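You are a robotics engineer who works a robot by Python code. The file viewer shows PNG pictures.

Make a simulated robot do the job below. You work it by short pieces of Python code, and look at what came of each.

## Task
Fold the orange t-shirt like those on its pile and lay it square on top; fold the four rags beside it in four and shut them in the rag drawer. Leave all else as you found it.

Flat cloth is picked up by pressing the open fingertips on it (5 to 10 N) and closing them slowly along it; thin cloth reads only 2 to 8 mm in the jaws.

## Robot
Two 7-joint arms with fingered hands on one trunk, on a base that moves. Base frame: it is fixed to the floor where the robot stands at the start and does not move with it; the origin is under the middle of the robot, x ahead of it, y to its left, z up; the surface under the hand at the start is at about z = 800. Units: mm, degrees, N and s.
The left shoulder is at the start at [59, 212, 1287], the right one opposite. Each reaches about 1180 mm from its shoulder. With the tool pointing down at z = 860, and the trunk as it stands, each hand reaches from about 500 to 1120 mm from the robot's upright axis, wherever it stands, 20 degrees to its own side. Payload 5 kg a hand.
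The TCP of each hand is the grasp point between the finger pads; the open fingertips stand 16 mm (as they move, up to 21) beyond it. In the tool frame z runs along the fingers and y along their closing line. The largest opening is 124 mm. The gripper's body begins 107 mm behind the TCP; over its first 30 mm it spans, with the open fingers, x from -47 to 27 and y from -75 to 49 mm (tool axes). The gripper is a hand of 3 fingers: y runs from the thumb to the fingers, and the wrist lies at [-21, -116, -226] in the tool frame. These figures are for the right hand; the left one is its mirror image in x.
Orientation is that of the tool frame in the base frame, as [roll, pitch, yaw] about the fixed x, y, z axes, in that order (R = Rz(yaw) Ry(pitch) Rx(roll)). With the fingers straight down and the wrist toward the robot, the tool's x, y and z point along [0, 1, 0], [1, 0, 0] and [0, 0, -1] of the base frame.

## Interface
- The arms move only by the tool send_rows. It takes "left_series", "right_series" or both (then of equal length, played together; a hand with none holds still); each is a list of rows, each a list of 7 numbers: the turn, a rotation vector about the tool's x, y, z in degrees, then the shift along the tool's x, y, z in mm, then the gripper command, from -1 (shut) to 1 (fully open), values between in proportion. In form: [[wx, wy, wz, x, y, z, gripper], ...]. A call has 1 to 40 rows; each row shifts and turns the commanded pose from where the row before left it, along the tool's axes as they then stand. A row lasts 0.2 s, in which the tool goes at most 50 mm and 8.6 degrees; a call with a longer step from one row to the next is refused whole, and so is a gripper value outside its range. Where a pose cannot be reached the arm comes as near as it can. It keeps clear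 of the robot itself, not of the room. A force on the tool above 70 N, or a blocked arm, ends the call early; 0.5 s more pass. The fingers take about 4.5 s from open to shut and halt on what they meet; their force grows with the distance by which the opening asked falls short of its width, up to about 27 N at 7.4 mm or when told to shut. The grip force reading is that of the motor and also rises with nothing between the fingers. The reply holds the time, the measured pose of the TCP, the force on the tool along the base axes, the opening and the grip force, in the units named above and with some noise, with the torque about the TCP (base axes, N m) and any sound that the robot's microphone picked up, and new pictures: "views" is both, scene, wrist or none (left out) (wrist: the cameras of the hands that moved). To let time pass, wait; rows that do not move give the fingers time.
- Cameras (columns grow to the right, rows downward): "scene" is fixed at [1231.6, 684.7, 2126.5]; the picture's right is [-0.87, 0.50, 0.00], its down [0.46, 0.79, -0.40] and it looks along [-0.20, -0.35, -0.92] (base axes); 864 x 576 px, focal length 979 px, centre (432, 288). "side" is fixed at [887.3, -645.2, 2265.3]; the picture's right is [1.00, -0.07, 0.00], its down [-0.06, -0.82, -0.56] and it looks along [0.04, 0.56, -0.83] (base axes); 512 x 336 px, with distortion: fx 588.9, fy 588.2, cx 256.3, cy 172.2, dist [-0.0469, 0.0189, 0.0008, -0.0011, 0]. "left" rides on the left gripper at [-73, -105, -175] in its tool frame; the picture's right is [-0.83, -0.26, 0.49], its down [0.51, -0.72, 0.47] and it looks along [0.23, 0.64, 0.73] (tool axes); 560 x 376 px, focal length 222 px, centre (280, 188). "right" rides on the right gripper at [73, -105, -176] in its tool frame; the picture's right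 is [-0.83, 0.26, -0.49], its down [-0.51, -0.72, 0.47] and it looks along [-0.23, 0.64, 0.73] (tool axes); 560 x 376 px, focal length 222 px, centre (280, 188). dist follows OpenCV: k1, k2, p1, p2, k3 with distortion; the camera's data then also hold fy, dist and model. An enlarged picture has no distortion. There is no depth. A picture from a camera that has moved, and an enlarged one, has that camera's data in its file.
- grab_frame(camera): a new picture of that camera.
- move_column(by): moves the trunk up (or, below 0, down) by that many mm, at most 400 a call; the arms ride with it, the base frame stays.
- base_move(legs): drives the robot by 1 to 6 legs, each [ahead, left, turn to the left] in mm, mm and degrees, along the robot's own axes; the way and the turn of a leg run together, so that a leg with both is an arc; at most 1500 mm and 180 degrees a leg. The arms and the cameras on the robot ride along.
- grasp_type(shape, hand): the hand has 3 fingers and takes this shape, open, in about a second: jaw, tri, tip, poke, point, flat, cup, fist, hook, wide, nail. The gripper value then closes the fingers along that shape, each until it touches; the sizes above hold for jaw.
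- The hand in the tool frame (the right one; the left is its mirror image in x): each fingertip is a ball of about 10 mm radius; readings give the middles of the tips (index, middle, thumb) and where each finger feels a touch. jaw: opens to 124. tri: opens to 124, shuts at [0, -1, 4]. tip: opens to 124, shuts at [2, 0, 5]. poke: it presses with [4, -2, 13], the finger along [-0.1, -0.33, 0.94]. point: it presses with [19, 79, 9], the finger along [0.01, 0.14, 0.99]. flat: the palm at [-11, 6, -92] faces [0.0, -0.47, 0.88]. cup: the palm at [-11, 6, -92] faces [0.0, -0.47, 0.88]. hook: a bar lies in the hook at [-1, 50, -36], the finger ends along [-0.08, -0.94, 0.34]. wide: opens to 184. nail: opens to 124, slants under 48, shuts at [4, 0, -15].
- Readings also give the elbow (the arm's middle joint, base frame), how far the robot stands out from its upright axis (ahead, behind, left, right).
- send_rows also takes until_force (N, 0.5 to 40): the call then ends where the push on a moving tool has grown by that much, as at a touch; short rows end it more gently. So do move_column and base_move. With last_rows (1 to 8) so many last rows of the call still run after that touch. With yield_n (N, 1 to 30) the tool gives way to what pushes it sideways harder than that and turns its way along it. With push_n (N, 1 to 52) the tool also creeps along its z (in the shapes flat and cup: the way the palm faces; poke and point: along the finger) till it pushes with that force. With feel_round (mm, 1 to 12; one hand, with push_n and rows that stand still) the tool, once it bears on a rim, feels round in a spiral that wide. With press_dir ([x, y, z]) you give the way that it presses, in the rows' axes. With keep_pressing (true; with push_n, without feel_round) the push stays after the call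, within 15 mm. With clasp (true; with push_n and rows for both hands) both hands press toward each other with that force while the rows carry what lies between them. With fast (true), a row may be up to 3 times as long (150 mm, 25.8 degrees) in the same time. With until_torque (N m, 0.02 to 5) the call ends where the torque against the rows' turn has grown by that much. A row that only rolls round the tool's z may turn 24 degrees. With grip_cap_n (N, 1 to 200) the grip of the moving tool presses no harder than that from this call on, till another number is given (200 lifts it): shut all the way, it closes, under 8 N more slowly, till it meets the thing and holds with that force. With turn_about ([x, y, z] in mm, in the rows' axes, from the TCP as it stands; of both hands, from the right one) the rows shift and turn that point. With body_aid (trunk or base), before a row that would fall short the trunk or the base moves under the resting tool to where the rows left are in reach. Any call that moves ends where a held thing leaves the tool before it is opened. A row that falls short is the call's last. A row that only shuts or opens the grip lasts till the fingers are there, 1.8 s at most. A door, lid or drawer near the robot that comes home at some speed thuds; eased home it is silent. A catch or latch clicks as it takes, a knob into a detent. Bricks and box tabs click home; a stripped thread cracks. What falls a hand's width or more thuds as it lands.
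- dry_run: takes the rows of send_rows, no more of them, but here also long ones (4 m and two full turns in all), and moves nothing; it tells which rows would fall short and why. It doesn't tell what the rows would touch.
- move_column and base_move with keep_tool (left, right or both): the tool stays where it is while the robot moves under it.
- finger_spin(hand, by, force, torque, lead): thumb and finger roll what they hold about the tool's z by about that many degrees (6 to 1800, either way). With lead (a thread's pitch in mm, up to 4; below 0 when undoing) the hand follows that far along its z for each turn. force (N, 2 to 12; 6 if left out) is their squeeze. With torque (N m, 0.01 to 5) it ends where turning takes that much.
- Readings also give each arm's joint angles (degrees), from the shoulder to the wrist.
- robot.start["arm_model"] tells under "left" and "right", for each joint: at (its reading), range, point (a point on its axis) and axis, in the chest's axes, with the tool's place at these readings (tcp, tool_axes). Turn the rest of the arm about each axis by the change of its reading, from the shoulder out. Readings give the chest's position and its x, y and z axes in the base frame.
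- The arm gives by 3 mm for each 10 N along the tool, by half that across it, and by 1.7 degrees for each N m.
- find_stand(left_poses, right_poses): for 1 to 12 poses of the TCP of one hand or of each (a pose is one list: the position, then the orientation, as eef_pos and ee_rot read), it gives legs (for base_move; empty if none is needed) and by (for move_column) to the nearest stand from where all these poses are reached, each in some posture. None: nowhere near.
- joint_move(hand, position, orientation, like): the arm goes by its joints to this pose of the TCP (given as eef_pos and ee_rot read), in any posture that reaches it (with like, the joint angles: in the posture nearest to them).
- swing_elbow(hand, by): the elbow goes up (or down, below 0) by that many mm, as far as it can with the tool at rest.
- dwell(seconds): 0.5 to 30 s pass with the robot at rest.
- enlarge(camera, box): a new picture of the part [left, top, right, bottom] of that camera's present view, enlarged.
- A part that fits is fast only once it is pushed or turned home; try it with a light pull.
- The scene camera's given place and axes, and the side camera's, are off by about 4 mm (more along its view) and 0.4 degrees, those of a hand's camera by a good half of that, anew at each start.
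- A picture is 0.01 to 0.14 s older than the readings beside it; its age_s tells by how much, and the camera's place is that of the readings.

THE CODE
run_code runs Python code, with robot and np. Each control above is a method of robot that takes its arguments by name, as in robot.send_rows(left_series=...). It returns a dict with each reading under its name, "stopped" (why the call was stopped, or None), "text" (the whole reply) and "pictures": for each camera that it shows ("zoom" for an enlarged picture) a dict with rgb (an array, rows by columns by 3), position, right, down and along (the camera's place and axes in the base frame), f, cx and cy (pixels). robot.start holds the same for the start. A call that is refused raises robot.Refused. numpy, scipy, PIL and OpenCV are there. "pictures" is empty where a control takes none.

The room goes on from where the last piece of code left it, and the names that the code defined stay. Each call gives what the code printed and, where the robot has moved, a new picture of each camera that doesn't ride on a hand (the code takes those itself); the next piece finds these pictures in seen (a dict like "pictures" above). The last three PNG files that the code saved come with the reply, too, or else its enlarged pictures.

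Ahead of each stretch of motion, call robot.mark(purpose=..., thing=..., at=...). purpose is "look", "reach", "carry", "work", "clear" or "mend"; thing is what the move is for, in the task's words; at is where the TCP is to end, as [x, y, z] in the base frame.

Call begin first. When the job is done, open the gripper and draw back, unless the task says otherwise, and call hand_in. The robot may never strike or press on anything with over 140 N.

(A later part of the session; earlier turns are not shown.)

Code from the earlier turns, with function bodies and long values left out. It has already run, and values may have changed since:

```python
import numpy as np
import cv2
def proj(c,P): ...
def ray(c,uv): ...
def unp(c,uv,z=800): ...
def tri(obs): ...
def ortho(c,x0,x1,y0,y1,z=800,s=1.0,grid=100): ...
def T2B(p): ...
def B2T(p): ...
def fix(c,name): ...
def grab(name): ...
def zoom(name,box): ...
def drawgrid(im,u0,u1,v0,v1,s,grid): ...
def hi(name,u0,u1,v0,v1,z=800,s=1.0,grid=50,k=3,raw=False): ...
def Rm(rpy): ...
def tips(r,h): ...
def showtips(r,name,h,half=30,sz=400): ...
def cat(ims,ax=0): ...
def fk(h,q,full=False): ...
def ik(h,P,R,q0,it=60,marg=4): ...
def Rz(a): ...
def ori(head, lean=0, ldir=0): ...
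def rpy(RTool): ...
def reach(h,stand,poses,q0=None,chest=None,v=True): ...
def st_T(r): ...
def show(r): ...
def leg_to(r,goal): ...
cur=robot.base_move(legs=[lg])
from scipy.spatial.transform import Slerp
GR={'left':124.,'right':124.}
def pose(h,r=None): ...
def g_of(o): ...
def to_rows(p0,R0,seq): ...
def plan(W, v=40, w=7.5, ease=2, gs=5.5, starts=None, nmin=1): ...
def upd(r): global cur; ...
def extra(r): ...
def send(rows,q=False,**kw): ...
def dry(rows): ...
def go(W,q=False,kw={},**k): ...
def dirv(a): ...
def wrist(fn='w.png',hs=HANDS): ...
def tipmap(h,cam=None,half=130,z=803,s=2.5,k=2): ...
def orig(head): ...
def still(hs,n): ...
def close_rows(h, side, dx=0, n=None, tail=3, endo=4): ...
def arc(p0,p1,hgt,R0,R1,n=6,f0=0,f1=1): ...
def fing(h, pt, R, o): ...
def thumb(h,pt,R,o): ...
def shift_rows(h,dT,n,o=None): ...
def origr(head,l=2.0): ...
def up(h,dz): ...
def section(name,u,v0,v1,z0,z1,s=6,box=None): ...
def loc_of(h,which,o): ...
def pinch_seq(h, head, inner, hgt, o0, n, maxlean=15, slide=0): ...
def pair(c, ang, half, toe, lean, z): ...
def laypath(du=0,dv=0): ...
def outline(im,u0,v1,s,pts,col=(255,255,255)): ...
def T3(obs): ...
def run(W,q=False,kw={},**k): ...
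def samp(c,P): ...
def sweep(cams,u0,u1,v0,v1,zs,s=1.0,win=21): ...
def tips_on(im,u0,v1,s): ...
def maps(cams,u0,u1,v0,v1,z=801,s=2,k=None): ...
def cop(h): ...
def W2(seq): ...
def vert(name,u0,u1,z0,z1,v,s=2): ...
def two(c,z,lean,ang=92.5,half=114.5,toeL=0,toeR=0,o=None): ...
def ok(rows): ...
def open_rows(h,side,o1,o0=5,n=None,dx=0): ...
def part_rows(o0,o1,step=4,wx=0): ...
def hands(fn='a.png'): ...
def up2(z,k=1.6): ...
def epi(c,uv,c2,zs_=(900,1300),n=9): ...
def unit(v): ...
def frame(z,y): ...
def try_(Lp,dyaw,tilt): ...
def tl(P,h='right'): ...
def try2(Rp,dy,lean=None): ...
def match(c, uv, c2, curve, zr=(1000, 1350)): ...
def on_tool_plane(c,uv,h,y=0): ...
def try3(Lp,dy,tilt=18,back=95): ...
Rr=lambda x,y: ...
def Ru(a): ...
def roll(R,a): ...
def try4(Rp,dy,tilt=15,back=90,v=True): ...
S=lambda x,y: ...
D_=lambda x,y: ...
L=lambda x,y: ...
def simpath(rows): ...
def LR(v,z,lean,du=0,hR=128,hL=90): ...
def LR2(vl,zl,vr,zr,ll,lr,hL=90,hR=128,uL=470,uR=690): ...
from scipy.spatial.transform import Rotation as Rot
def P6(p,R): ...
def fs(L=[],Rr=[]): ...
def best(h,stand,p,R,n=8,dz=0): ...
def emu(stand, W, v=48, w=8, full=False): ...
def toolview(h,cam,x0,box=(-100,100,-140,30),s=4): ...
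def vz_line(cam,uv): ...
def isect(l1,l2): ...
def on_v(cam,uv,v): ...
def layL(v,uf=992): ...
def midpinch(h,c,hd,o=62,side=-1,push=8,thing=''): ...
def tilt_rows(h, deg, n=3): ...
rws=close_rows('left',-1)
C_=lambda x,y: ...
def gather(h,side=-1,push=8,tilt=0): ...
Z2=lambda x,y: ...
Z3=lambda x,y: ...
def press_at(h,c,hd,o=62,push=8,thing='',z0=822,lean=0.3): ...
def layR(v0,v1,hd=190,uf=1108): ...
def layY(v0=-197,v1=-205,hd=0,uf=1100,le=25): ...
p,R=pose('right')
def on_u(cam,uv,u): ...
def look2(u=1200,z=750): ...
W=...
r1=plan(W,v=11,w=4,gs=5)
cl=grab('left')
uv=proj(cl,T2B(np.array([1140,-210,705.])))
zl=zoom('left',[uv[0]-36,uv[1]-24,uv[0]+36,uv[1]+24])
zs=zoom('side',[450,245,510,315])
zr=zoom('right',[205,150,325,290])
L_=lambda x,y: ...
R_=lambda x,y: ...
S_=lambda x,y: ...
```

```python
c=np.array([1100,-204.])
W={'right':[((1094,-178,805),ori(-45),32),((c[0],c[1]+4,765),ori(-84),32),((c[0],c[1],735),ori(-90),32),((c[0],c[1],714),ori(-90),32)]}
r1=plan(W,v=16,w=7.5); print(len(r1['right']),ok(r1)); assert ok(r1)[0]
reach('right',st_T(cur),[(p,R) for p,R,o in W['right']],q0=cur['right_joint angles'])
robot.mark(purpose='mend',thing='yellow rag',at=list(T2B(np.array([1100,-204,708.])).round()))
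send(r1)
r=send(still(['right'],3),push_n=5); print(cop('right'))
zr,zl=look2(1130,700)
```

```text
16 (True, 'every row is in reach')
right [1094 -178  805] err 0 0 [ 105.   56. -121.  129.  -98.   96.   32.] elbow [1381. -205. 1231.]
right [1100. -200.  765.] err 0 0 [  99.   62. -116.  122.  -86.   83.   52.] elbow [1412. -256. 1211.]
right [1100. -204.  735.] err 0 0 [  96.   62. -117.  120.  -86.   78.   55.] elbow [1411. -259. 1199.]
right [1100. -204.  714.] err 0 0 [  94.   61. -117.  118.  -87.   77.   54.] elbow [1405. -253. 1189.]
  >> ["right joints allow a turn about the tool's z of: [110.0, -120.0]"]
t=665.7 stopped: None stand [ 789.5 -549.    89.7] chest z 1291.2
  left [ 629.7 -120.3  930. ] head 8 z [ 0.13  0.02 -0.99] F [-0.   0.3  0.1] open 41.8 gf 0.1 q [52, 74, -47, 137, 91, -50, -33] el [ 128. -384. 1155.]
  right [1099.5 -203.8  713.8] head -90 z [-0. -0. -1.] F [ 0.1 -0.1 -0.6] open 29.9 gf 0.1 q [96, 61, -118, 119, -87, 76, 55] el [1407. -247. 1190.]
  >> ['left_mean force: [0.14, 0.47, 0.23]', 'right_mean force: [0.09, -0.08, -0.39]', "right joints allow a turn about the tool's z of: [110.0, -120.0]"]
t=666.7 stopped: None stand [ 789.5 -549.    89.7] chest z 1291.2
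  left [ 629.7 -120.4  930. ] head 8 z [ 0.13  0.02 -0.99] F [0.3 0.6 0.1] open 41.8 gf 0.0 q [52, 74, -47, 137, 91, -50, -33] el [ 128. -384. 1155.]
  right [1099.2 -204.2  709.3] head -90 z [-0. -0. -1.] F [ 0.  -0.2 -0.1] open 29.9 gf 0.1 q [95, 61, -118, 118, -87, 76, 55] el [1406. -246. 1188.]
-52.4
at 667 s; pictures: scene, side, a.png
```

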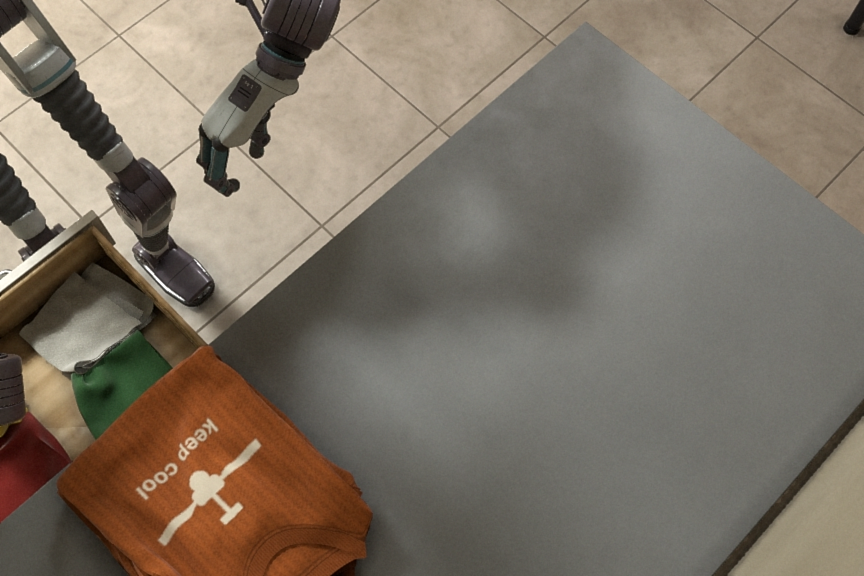

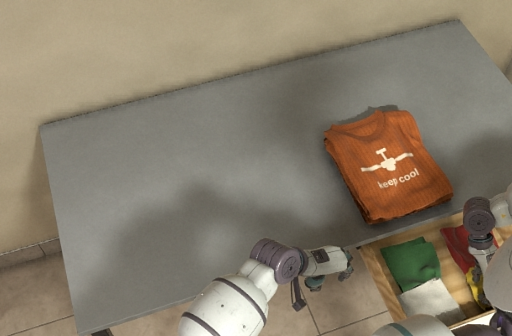

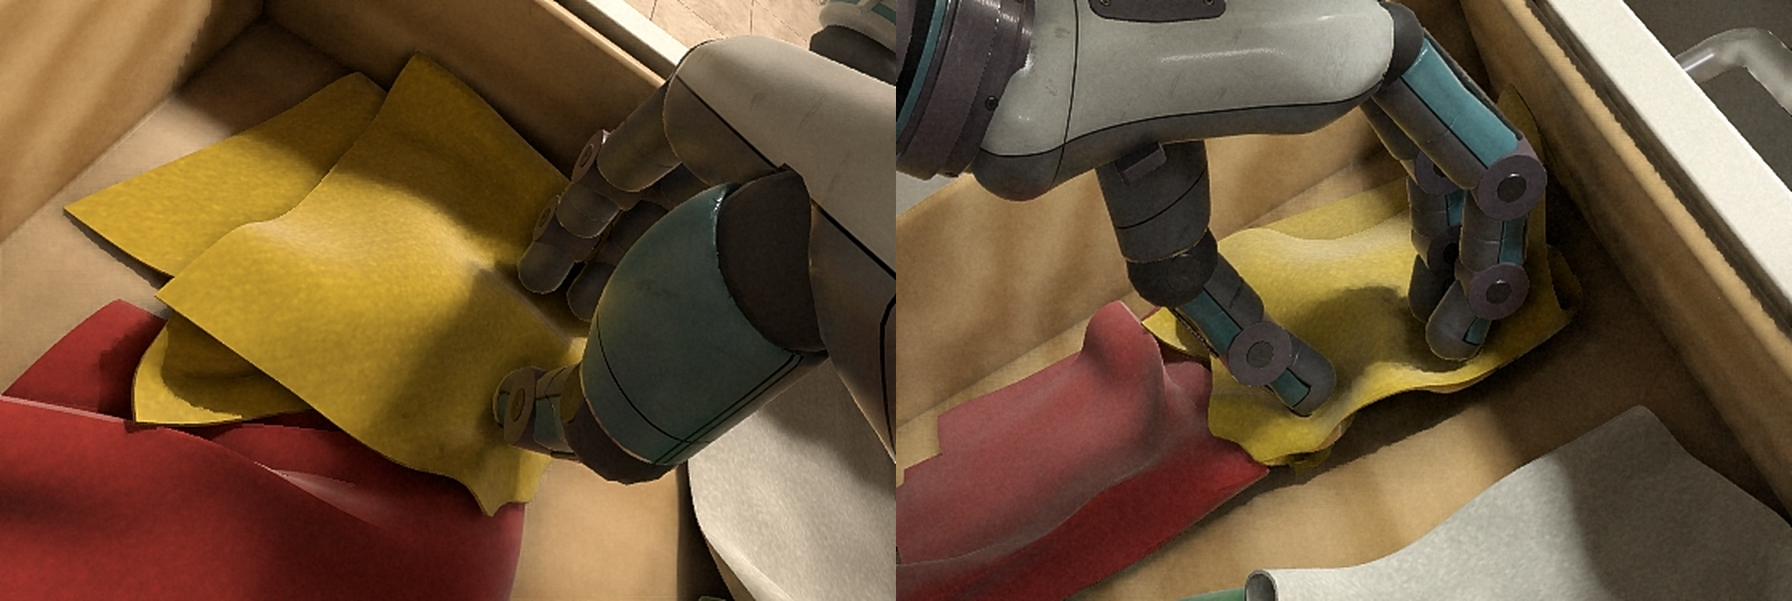

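```python
r=send(still(['right'],4),push_n=5,q=True); print(pose('right')[0].round(1),cur['right_wrist_force'],cop('right'))
assert cur['right_wrist_force'][2]>2
GR['right']=31
rws=open_rows('right',0,59,o0=31,n=6)
for r_ in rws[:6]: r_[4]=-0.5
send({'right':rws},push_n=5,q=True); print(pose('right')[0].round(1),cur['right_wrist_force'],cur['right_opening'])
p,R=pose('right')
robot.mark(purpose='clear',thing='yellow rag',at=list(T2B(np.array([1108,-170,805.])).round()))
r1=plan({'right':[((p[0],p[1],740),None,None),((1108,-170,805),ori(-92),50)]},v=18,w=5); assert ok(r1)[0]
send(r1)
zr,zl=look2(1130,700)
maps(['right','left'],980,1290,-320,-80,z=694,s=2.5).save('b.png')
```

```text
>> ['left_mean force: [0.14, 0.47, 0.26]', 'right_mean force: [0.15, -0.21, 0.35]', "right joints allow a turn about the tool's z of: [110.0, -120.0]"]
[1099.1 -204.3  703.8] [0.2, -0.1, 1.3] 56.6
Traceback (most recent call last):
  File "code232", line 2, in <module>
    assert cur['right_wrist_force'][2]>2
           ^^^^^^^^^^^^^^^^^^^^^^^^^^^^^
AssertionError
at 668 s; pictures: scene, side
```

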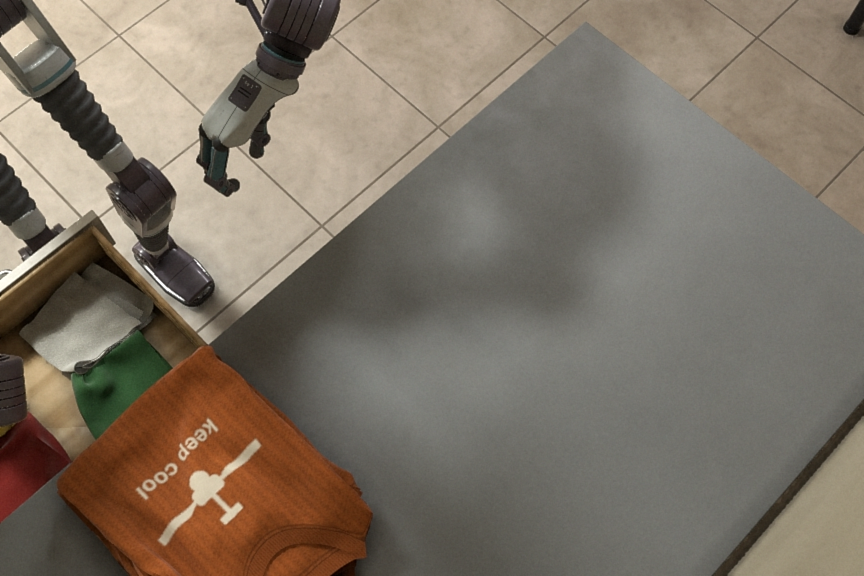

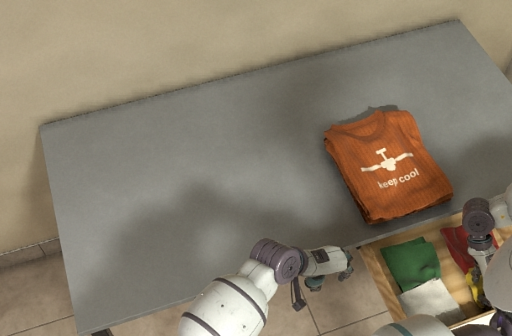

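```python
send(tilt_rows('right',-1.5,n=2),push_n=5,q=True); print(pose('right')[0].round(1),cur['right_wrist_force'],cop('right'))
GR['right']=31
rws=open_rows('right',0,59,o0=31,n=6)
for r_ in rws[:6]: r_[4]=-0.5
send({'right':rws},push_n=5,q=True); print(pose('right')[0].round(1),cur['right_wrist_force'],cur['right_opening'])
p,R=pose('right')
robot.mark(purpose='clear',thing='yellow rag',at=list(T2B(np.array([1108,-170,805.])).round()))
r1=plan({'right':[((p[0],p[1],740),None,None),((1108,-170,805),ori(-92),50)]},v=18,w=5); assert ok(r1)[0]
send(r1)
zr,zl=look2(1130,700)
maps(['right','left'],980,1290,-320,-80,z=692,s=2.5).save('b.png')
```

```text
>> ['left_mean force: [0.19, 0.47, 0.23]', 'right_mean force: [0.36, -0.05, 2.61]', "right joints allow a turn about the tool's z of: [110.0, -130.0]"]
[1099.4 -203.8  701.9] [0.6, 0.2, 3.5] -8.0
  >> ["right joints allow a turn about the tool's z of: [110.0, -130.0]"]
[1099.9 -200.9  700.1] [0.1, -0.3, 1.1] 46.9
  >> ["right joints allow a turn about the tool's z of: [120.0, -110.0]"]
t=673.7 stopped: None stand [ 789.5 -549.    89.7] chest z 1291.3
  left [ 629.6 -120.4  930. ] head 8 z [ 0.13  0.02 -0.99] F [0.1 0.4 0.1] open 41.8 gf 0.0 q [52, 74, -47, 137, 91, -50, -33] el [ 128. -384. 1155.]
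  right [1107.5 -169.5  804.3] head -92 z [-0.01 -0.01 -1.  ] F [-0.1 -0.2 -0.7] open 50.8 gf 0.1 q [103, 65, -114, 122, -79, 84, 55] el [1425. -265. 1229.]
at 674 s; pictures: scene, side, a.png, b.png
```

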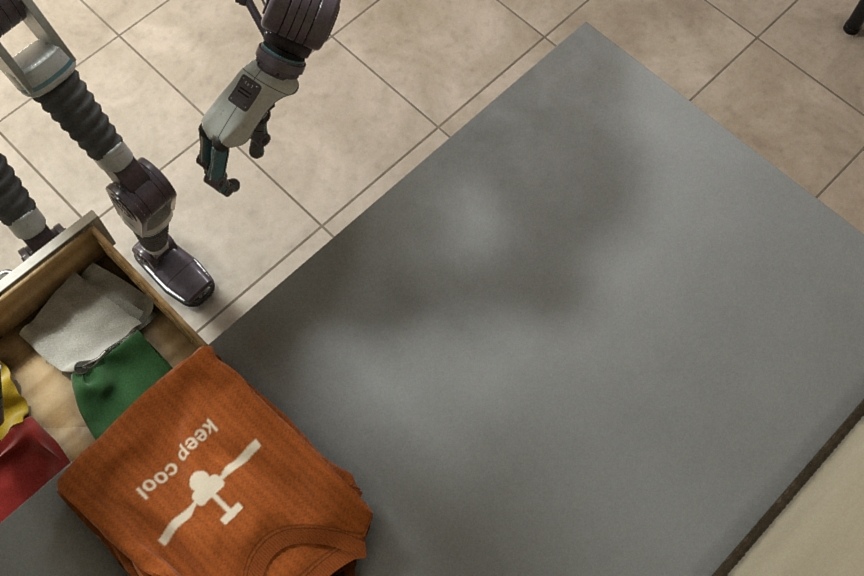

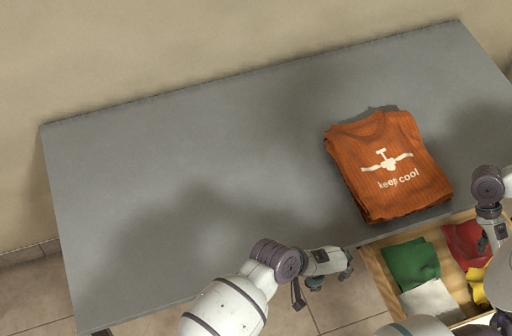

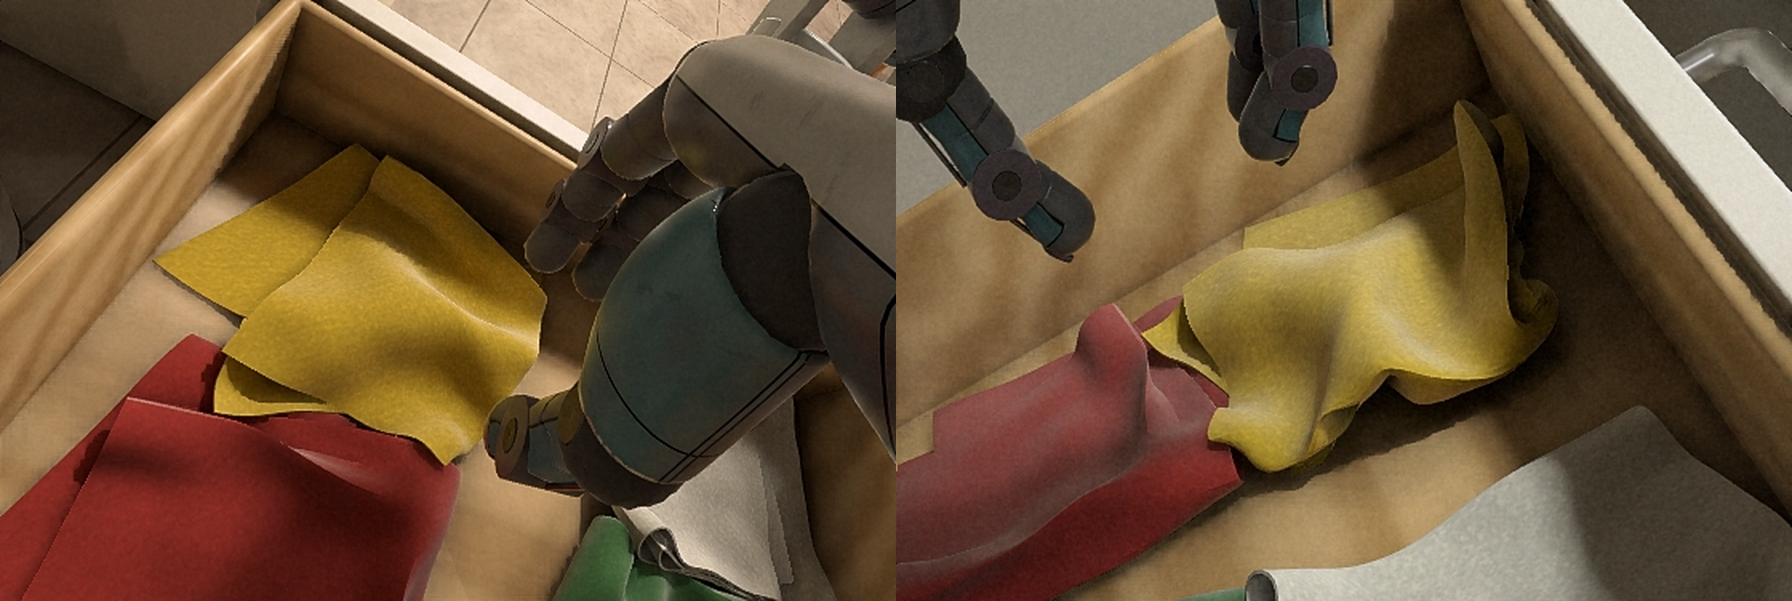

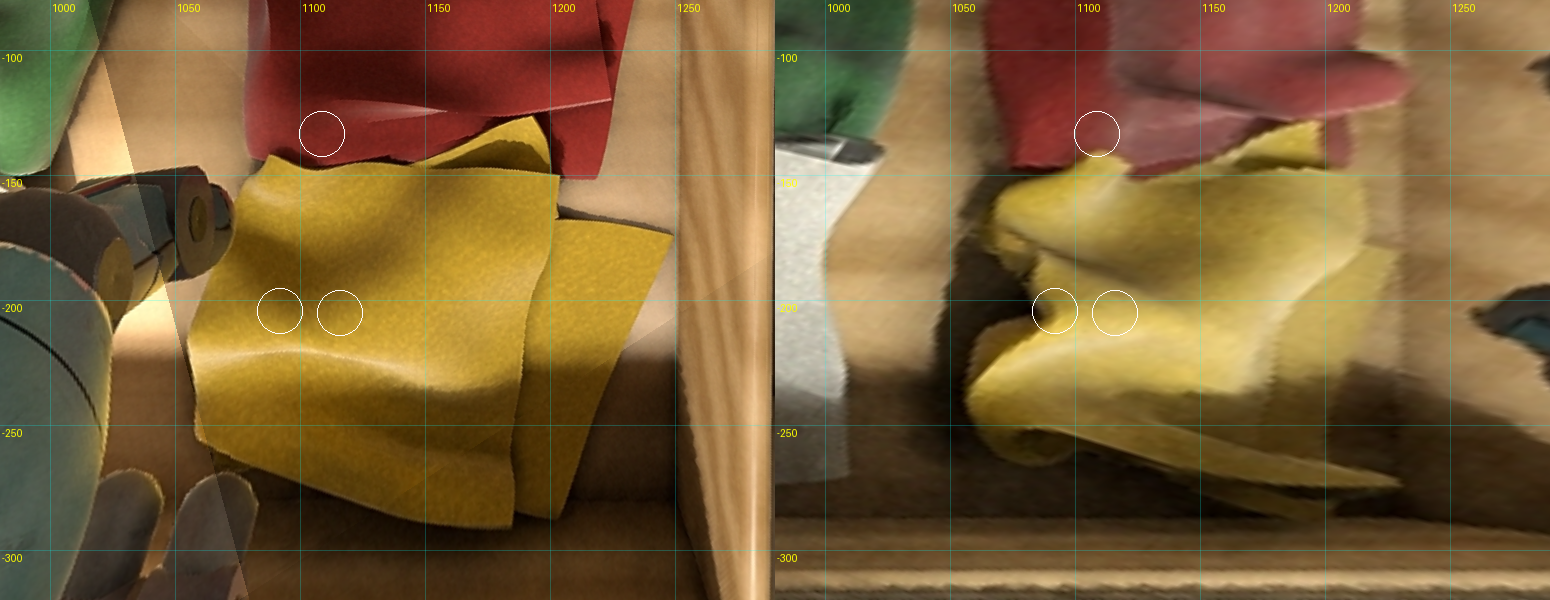

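```python
cl=grab('left'); uv=proj(cl,T2B(np.array([1140,-210,705.])))
zl=zoom('left',[uv[0]-36,uv[1]-26,uv[0]+36,uv[1]+22]); up2(zl,2.4).save('a.png')
zr=zoom('right',[125,140,305,300]); up2(zr,2.4).save('b.png')
zs=zoom('side',[440,245,500,315]); up2(zs,2.4).save('c.png')
```

```text
at 674 s; pictures: a.png, b.png, c.png
```

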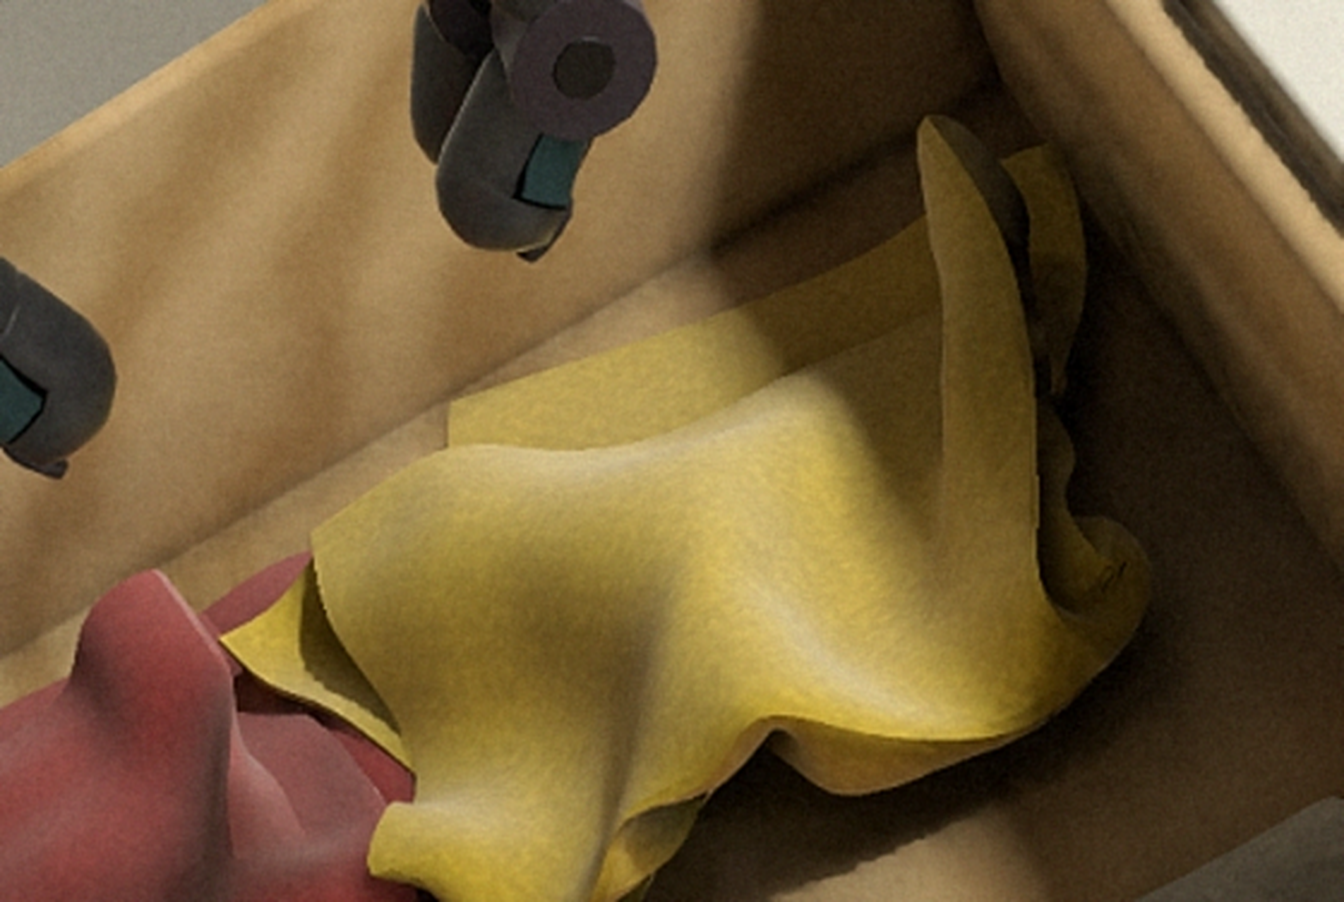

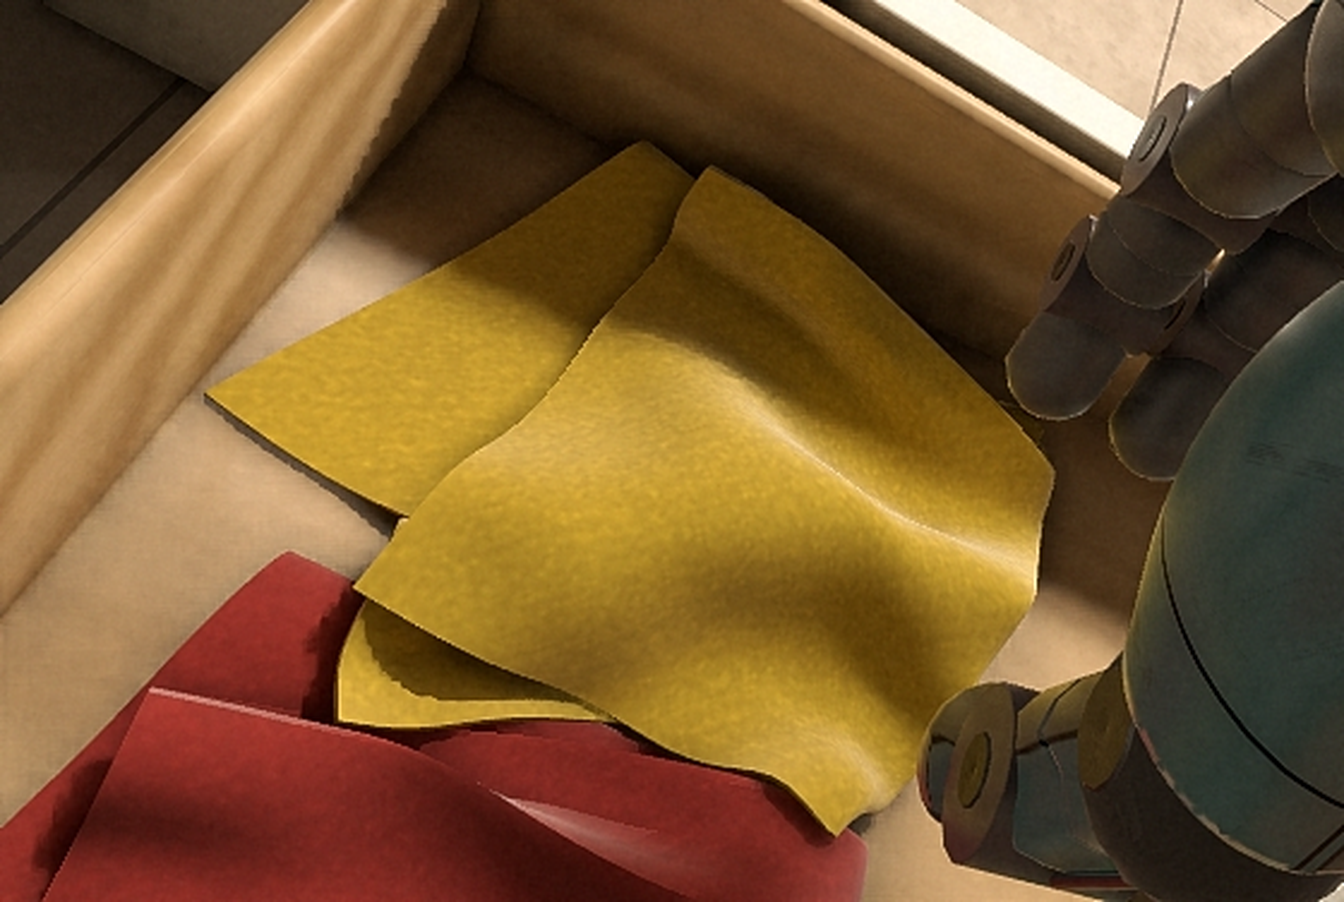

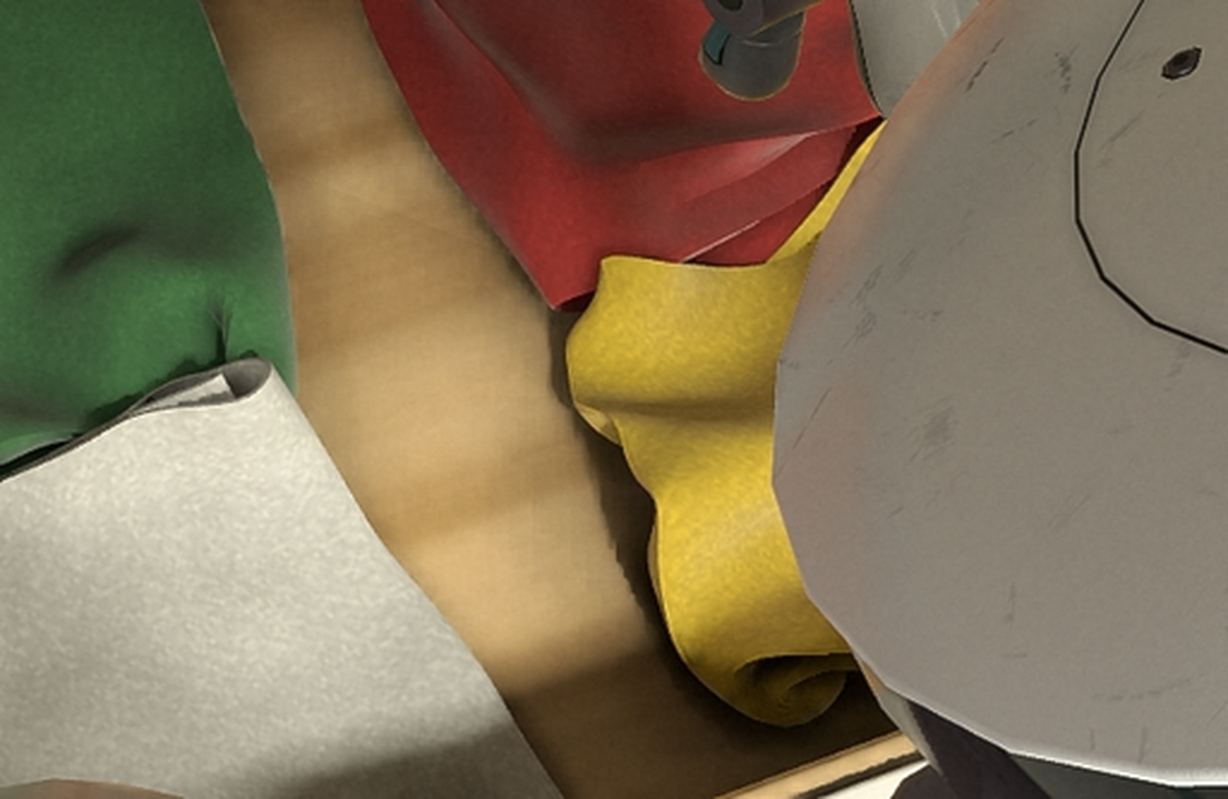

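```python
L_=lambda x,y:(zl,(x/2.4,y/2.4)); R_=lambda x,y:(zr,(x/2.4,y/2.4)); S_=lambda x,y:(zs,(x/2.4,y/2.4))
print('inner corner',T3([L_(450,402),R_(205,395)]))
print('lower near corner',T3([L_(1052,143),R_(645,141)]))
print('top near corner',T3([L_(928,116),R_(712,166)]))
print('top far corner',T3([L_(311,533),R_(355,588)]))
print('lower outer corner',T3([L_(220,638),R_(336,720)]))
print('far bump',T3([L_(390,803),R_(835,835),S_(603,259)]))
print('near fold top',T3([L_(1045,590),R_(1054,472)]),T3([S_(735,668),R_(1054,472)]))
print('arch',T3([L_(765,718),S_(655,498)]))
print('red hump',T3([L_(155,570),R_(151,688)]))
print('floor corner',T3([L_(1000,82),R_(466,72)]))
# dense heights of the yellow top by plane sweep between the two hand cameras
def heights(c1,c2,u0,u1,v0,v1,zs_=np.arange(680,745,2.),s=2):
    us=np.arange(u0,u1,1/s); vs=np.arange(v1,v0,-1/s); U,V=np.meshgrid(us,vs); sc=[]
    for z in zs_:
        P=T2B(np.stack([U,V,np.full_like(U,z)],-1)); ims=[]
        for c in (c1,c2):
            uv=np.nan_to_num(proj(c,P),nan=-1).astype(np.float32)
            g=cv2.remap(np.ascontiguousarray(c['rgb']),uv[...,0]-.5,uv[...,1]-.5,cv2.INTER_LINEAR).astype(np.float32).mean(2)
            g=np.log(g+5); g=cv2.GaussianBlur(g,(0,0),2)-cv2.GaussianBlur(g,(0,0),10); ims.append(g)
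        a,b=ims; B=lambda x:cv2.GaussianBlur(x,(0,0),14)
        sc.append(B(a*b)/np.sqrt(B(a*a)*B(b*b)+1e-12))
    sc=np.array(sc); return zs_[sc.argmax(0)],sc.max(0)
H,Q=heights(zl,zr,1080,1200,-280,-150)
print(np.where(Q[::24,::24]>.4,H[::24,::24],0).astype(int))
```

```text
inner corner (array([1252.4, -179.4,  678.7]), array([0.6, 0.6]))
lower near corner (array([1202.7, -288.3,  691. ]), array([0., 0.]))
top near corner (array([1183.9, -270.5,  718.1]), array([0.4, 0.4]))
top far corner (array([1203.5, -149.6,  697.3]), array([0.8, 0.8]))
lower outer corner (array([1193.6, -127.2,  693.8]), array([1.2, 1.2]))
far bump (array([1093. , -142. ,  709.1]), array([8.4, 4.4, 4.6]))
near fold top (array([1064.9, -248.3,  705.5]), array([2.1, 2.1])) (array([1065.4, -244.8,  707. ]), array([0.2, 0.2]))
arch (array([1066.1, -203.8,  711.8]), array([3.6, 3.6]))
red hump (array([1224.2, -120.1,  695.5]), array([0.7, 0.7]))
floor corner (array([1252.6, -289.4,  678.1]), array([0.2, 0.2]))
[[  0   0 696   0 680 692 688 682 728 698]
 [  0   0 696   0 680   0 742 682 722 700]
 [  0   0 692 692 680   0 744   0 702 700]
 [732 704 706 710 684 680   0   0 696 694]
 [724 706 708 712 688 680   0   0 690 692]
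 [704 702 712 710 708 706   0 714 710   0]
 [700 698 696   0 684 688 688 688 686 686]
 [730 732 694 692 686 688 688 688 686 686]
 [708 708 708 696 698 688 688 688 686 686]
 [706 708 708 710 712 714 716 716 694   0]
 [704 706 706 710 744 714 716 716 716   0]]
at 674 s; pictures: none, as the robot has not moved
```

```python
pre=[((1108,-190,785),ori(-50),50),((1106,-208,740),ori(-4),50),((1105,-208,702),ori(0),50),((1080,-208,702),ori(0),None)]
for nm,mid in [('a',[((1100,-205,770),ori(0),None),((1125,-175,860),ori(0),None),((1080,-80,960),ori(15),None),((950,-10,1080),ori(50),None),((800,70,1140),ori(85),None),((720,120,1150),ori(100),None)]),
               ('b',[((1100,-205,770),ori(0),None),((1125,-175,860),ori(0),None),((1110,-50,980),ori(20),None),((1020,100,1110),ori(55),None),((850,160,1140),ori(85),None),((720,160,1150),ori(100),None)]),
               ('c',[((1100,-205,770),ori(0),None),((1125,-175,860),ori(0),None),((1110,-50,980),ori(20),None),((1020,100,1110),ori(50),None),((850,160,1140),ori(70),None),((740,160,1130),ori(80),None)])]:
    print(nm,emu(st_T(cur),{'right':pre+mid},v=48,w=9,full=True))
```

```text
a (28, 'right hand would fall short: row 15, 16 (row 15: joint 4 at its end (1 is at the shoulder); short by 22.0 mm and 0.0 degrees; another posture of the arm reaches the last pose; with body_aid the robot looks for a place from which the rows are in reach)')
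b (30, 'right hand would fall short: row 15, 16 (row 15: joint 4 at its end (1 is at the shoulder); short by 21.0 mm and 0.0 degrees; another posture of the arm reaches the last pose; with body_aid the robot looks for a place from which the rows are in reach)')
c (30, 'right hand would fall short: row 16 (row 16: joint 4 at its end (1 is at the shoulder); short by 46.0 mm and 5.0 degrees; another posture of the arm reaches the last pose; with body_aid the robot looks for a place from which the rows are in reach)')
at 674 s; pictures: scene, side
```

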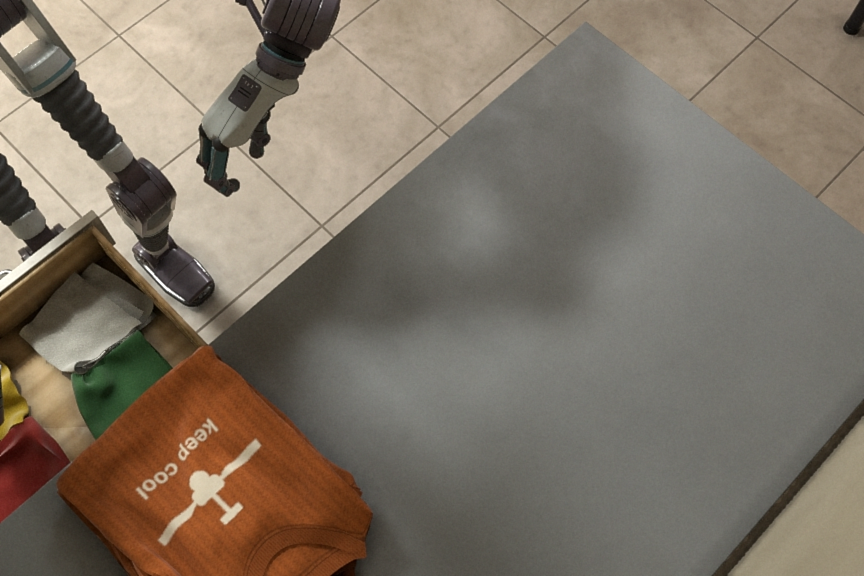

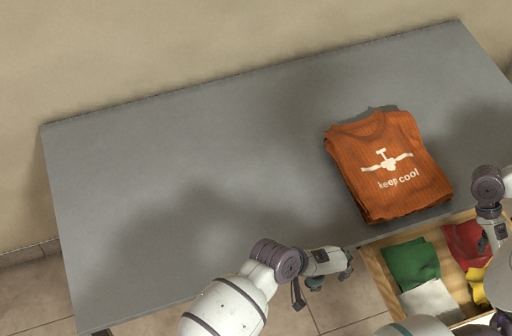

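```python
mid=[((1118,-205,770),ori(0),None),((1188,-180,850),ori(0),None),((1205,-80,940),ori(6),None),((1180,30,1030),ori(25),None),((1040,130,1110),ori(55),None),((850,160,1140),ori(85),None),((720,160,1150),ori(100),None)]
print(emu(st_T(cur),{'right':pre+mid},v=48,w=9,full=True))
robot.mark(purpose='mend',thing='yellow rag',at=list(T2B(np.array([1106,-208,700.])).round()))
r1=plan({'right':[((1108,-190,785),ori(-52),50),((1107,-208,742),ori(-4),50),((1107,-208,703),ori(0),50)]},v=18,w=7.5); assert ok(r1)[0]
send(r1,q=True)
send(still(['right'],4),push_n=7,q=True); print(pose('right')[0].round(1),cur['right_wrist_force'],cop('right'))
zr,zl=look2(1130,700)
```

```text
(32, 'every row is in reach')
  >> ["right joints allow a turn about the tool's z of: [200.0, -30.0]"]
  >> ['left_mean force: [0.2, 0.48, 0.2]', 'right_mean force: [0.27, -0.01, 2.98]', "right joints allow a turn about the tool's z of: [200.0, -30.0]"]
[1107.6 -207.7  700. ] [0.3, 0.2, 6.5] 48.1
at 678 s; pictures: scene, side, a.png
```

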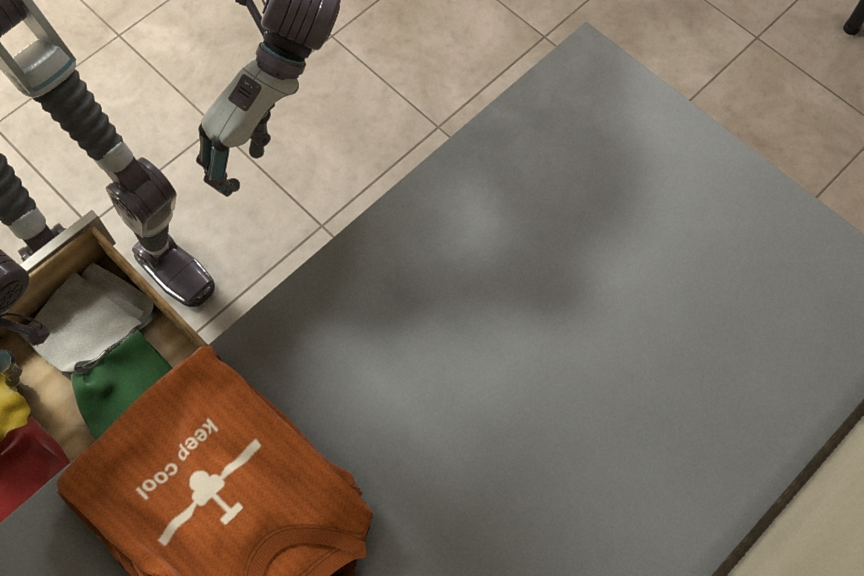

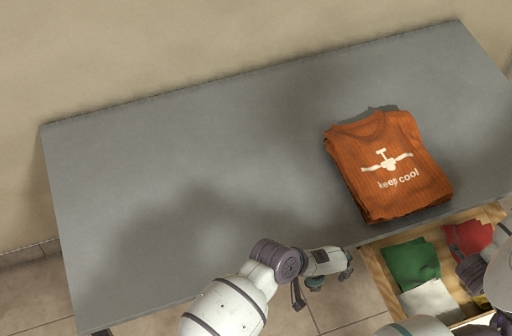

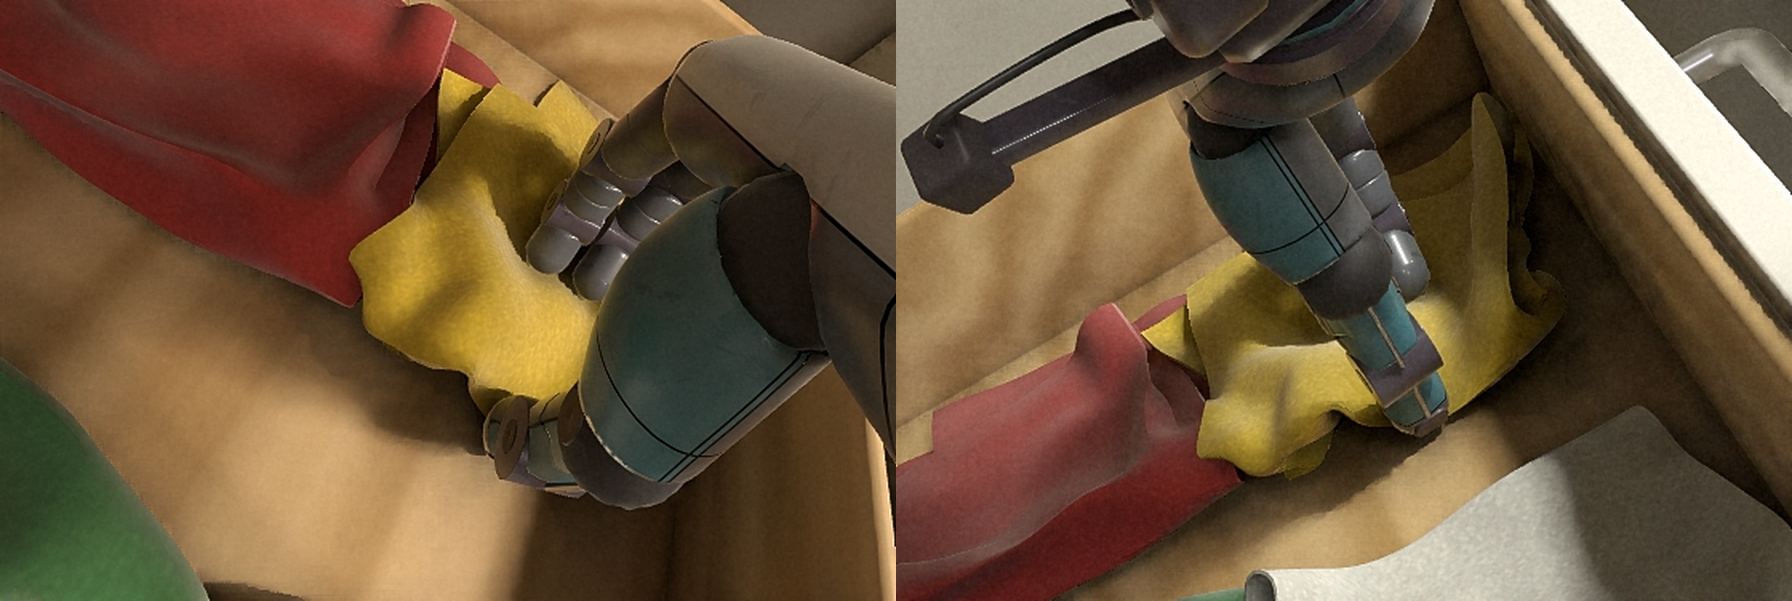

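```python
gather('right',side=1,push=7,tilt=-3)
p,R=pose('right')
if cur['right_opening']>4:
    r1=plan({'right':[((p[0],p[1],735),ori(0),None),((1150,-200,790),ori(0),None),((1190,-180,855),ori(0),None)]},v=16,w=5); assert ok(r1)[0]
    send(r1)
zr,zl=look2(1170,760)
```

```text
>> ['left_mean force: [0.1, 0.49, 0.13]', 'right_mean force: [-1.9, -1.22, 6.93]', "right joints allow a turn about the tool's z of: [200.0, -30.0]"]
t=681.7 stopped: None stand [ 789.5 -549.    89.7] chest z 1291.4
  left [ 629.2 -120.9  930.3] head 8 z [ 0.13  0.02 -0.99] F [0.2 0.3 0.1] open 41.8 gf 0.0 q [52, 74, -47, 137, 91, -50, -33] el [ 128. -384. 1155.]
  right [1129.1 -208.   698.6] head 0 z [ 0.05  0.   -1.  ] F [-1.4 -1.7  8.1] open 15.0 gf 26.8 q [96, 52, -135, 131, -137, 99, 8] el [1364. -194. 1169.]
  >> ["right joints allow a turn about the tool's z of: [230.0, 0.0]"]
t=684.6 stopped: None stand [ 789.5 -549.    89.7] chest z 1291.5
  left [ 629.6 -120.5  930.1] head 8 z [ 0.13  0.02 -0.99] F [0.3 0.  0. ] open 41.8 gf 0.0 q [52, 74, -47, 137, 91, -50, -33] el [ 128. -384. 1155.]
  right [1190.6 -179.9  852.4] head 0 z [ 0.  0. -1.] F [-0.1 -0.1 -1.2] open 11.9 gf 27.1 q [112, 74, -128, 143, -132, 104, -14] el [1457. -334. 1259.]
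at 685 s; pictures: scene, side, a.png
```

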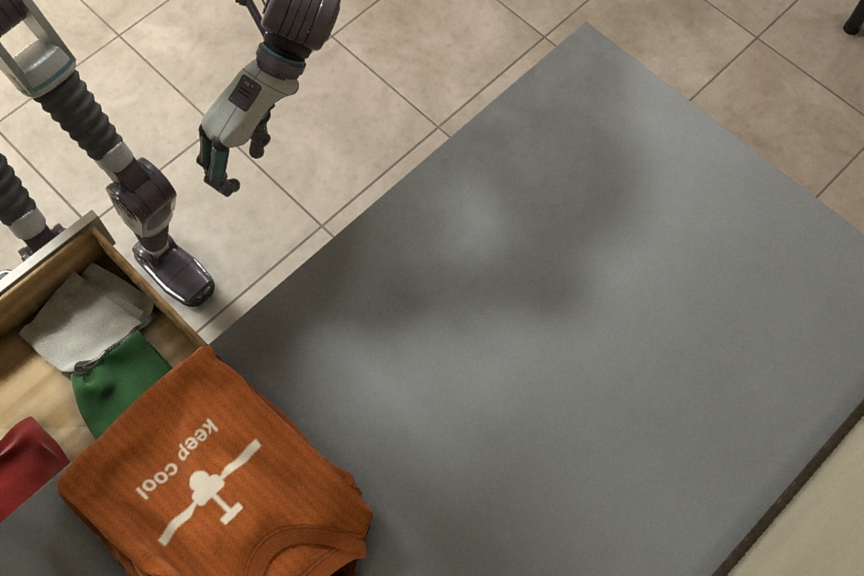

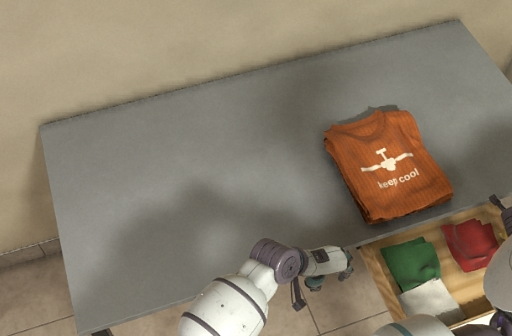

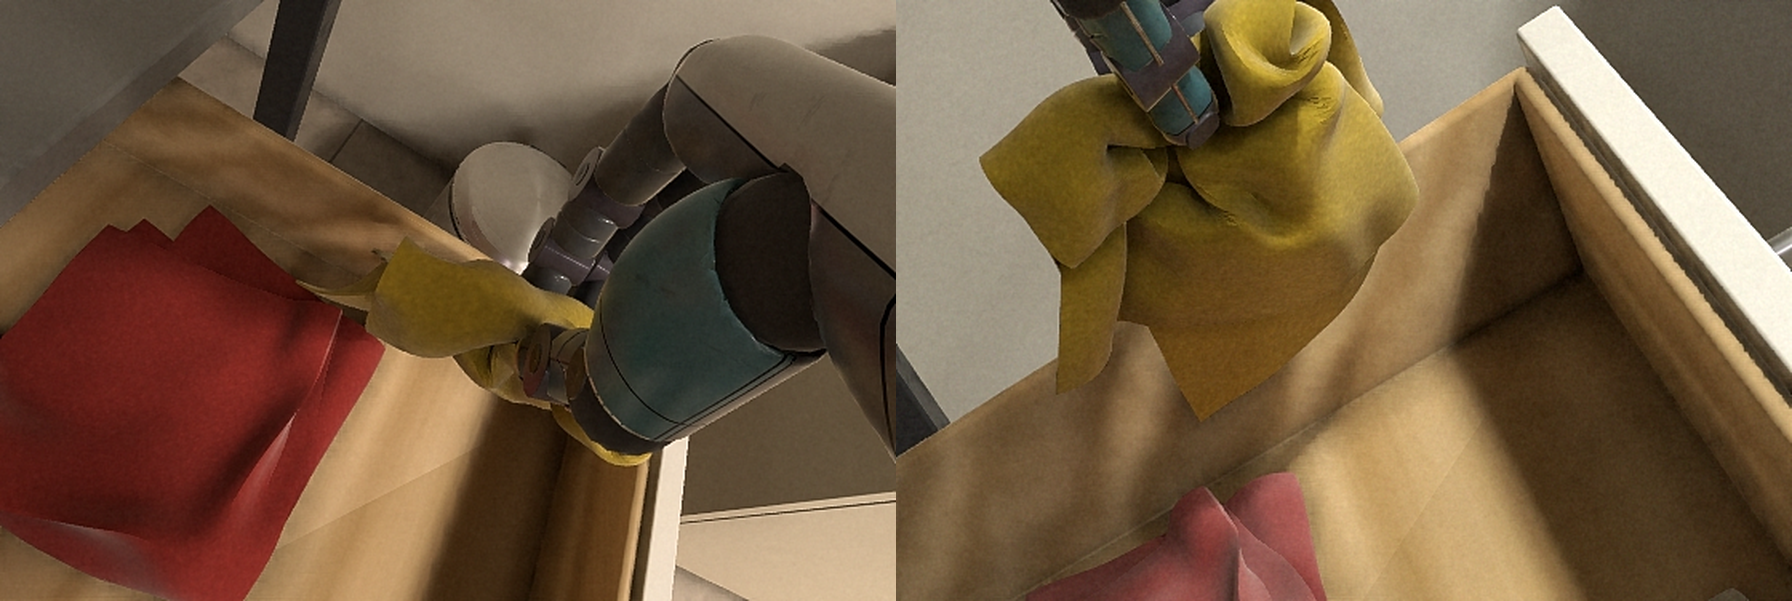

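```python
def hor(az,el,h='left'):
    # tool z toward azimuth az, raised by el; fingers on the far side (+v)
    z=np.array([np.cos(np.radians(az))*np.cos(np.radians(el)),np.sin(np.radians(az))*np.cos(np.radians(el)),np.sin(np.radians(el))])
    y=np.array([0,1,0.]) ; y=np.cross([0,0,1.],z) if h=='left' else np.cross(z,[0,0,1.]); y/=np.linalg.norm(y)
    return np.c_[np.cross(y,z),y,z]
print(hor(10,0).round(2))
R0=pose('left')[1]; R1=hor(8,0); sl=Slerp([0,1],Rot.from_matrix([R0,R1]))
Wr=[((1205,-80,945),ori(6),None),((1180,30,1040),ori(25),None),((1040,130,1130),ori(55),None),((870,160,1190),ori(82),None),((740,160,1215),ori(98),None)]
pl0=pose('left')[0]; pl1=np.array([580,130,1075.])
Wl=[(pl0+(pl1-pl0)*t+np.array([-60,0,0])*np.sin(np.pi*t),sl(t).as_matrix(),42) for t in (.2,.4,.6,.8,1)]
r1=plan({'right':Wr,'left':Wl},v=34,w=6.5); print(len(r1['right']),ok(r1))
reach('left',st_T(cur),[(p,R) for p,R,o in Wl],q0=cur['left_joint angles']);
reach('right',st_T(cur),[(p,R) for p,R,o in Wr],q0=cur['right_joint angles']);
```

```text
[[ 0.   -0.17  0.98]
 [ 0.    0.98  0.17]
 [-1.    0.    0.  ]]
26 (True, 'every row is in reach')
left [584. -70. 959.] err 0 0 [ 48.  78. -42. 124. 120. -44. -43.] elbow [ 117. -410. 1183.]
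left [553. -20. 988.] err 0 0 [ 44.  77. -38. 115. 142. -43. -46.] elbow [ 116. -417. 1180.]
left [ 543.   30. 1017.] err 0 0 [ 42.  75. -36. 110. 157. -39. -40.] elbow [ 122. -415. 1161.]
left [ 555.   80. 1046.] err 0 0 [ 36.  69. -29. 110. 160. -28. -25.] elbow [ 137. -415. 1114.]
left [ 580.  130. 1075.] err 0 0 [ 38.  65. -30. 113. 160. -11.  -8.] elbow [ 154. -400. 1081.]
right [1205  -80  945] err 0 0 [ 124.   74. -121.  137. -123.  106.  -33.] elbow [1454. -334. 1299.]
right [1180   30 1040] err 0 0 [ 132.   69. -115.  129. -120.  101.  -57.] elbow [1436. -297. 1340.]
right [1040  130 1130] err 0 0 [ 136.   54. -109.  120. -115.   90.  -79.] elbow [1369. -205. 1397.]
right [ 870  160 1190] err 0 0 [ 137.   40. -103.  113. -109.   80.  -96.] elbow [1281. -134. 1438.]
right [ 740  160 1215] err 0 0 [ 136.   28.  -99.  107. -105.   74. -106.] elbow [1198.  -89. 1454.]
at 685 s; pictures: scene, side
```

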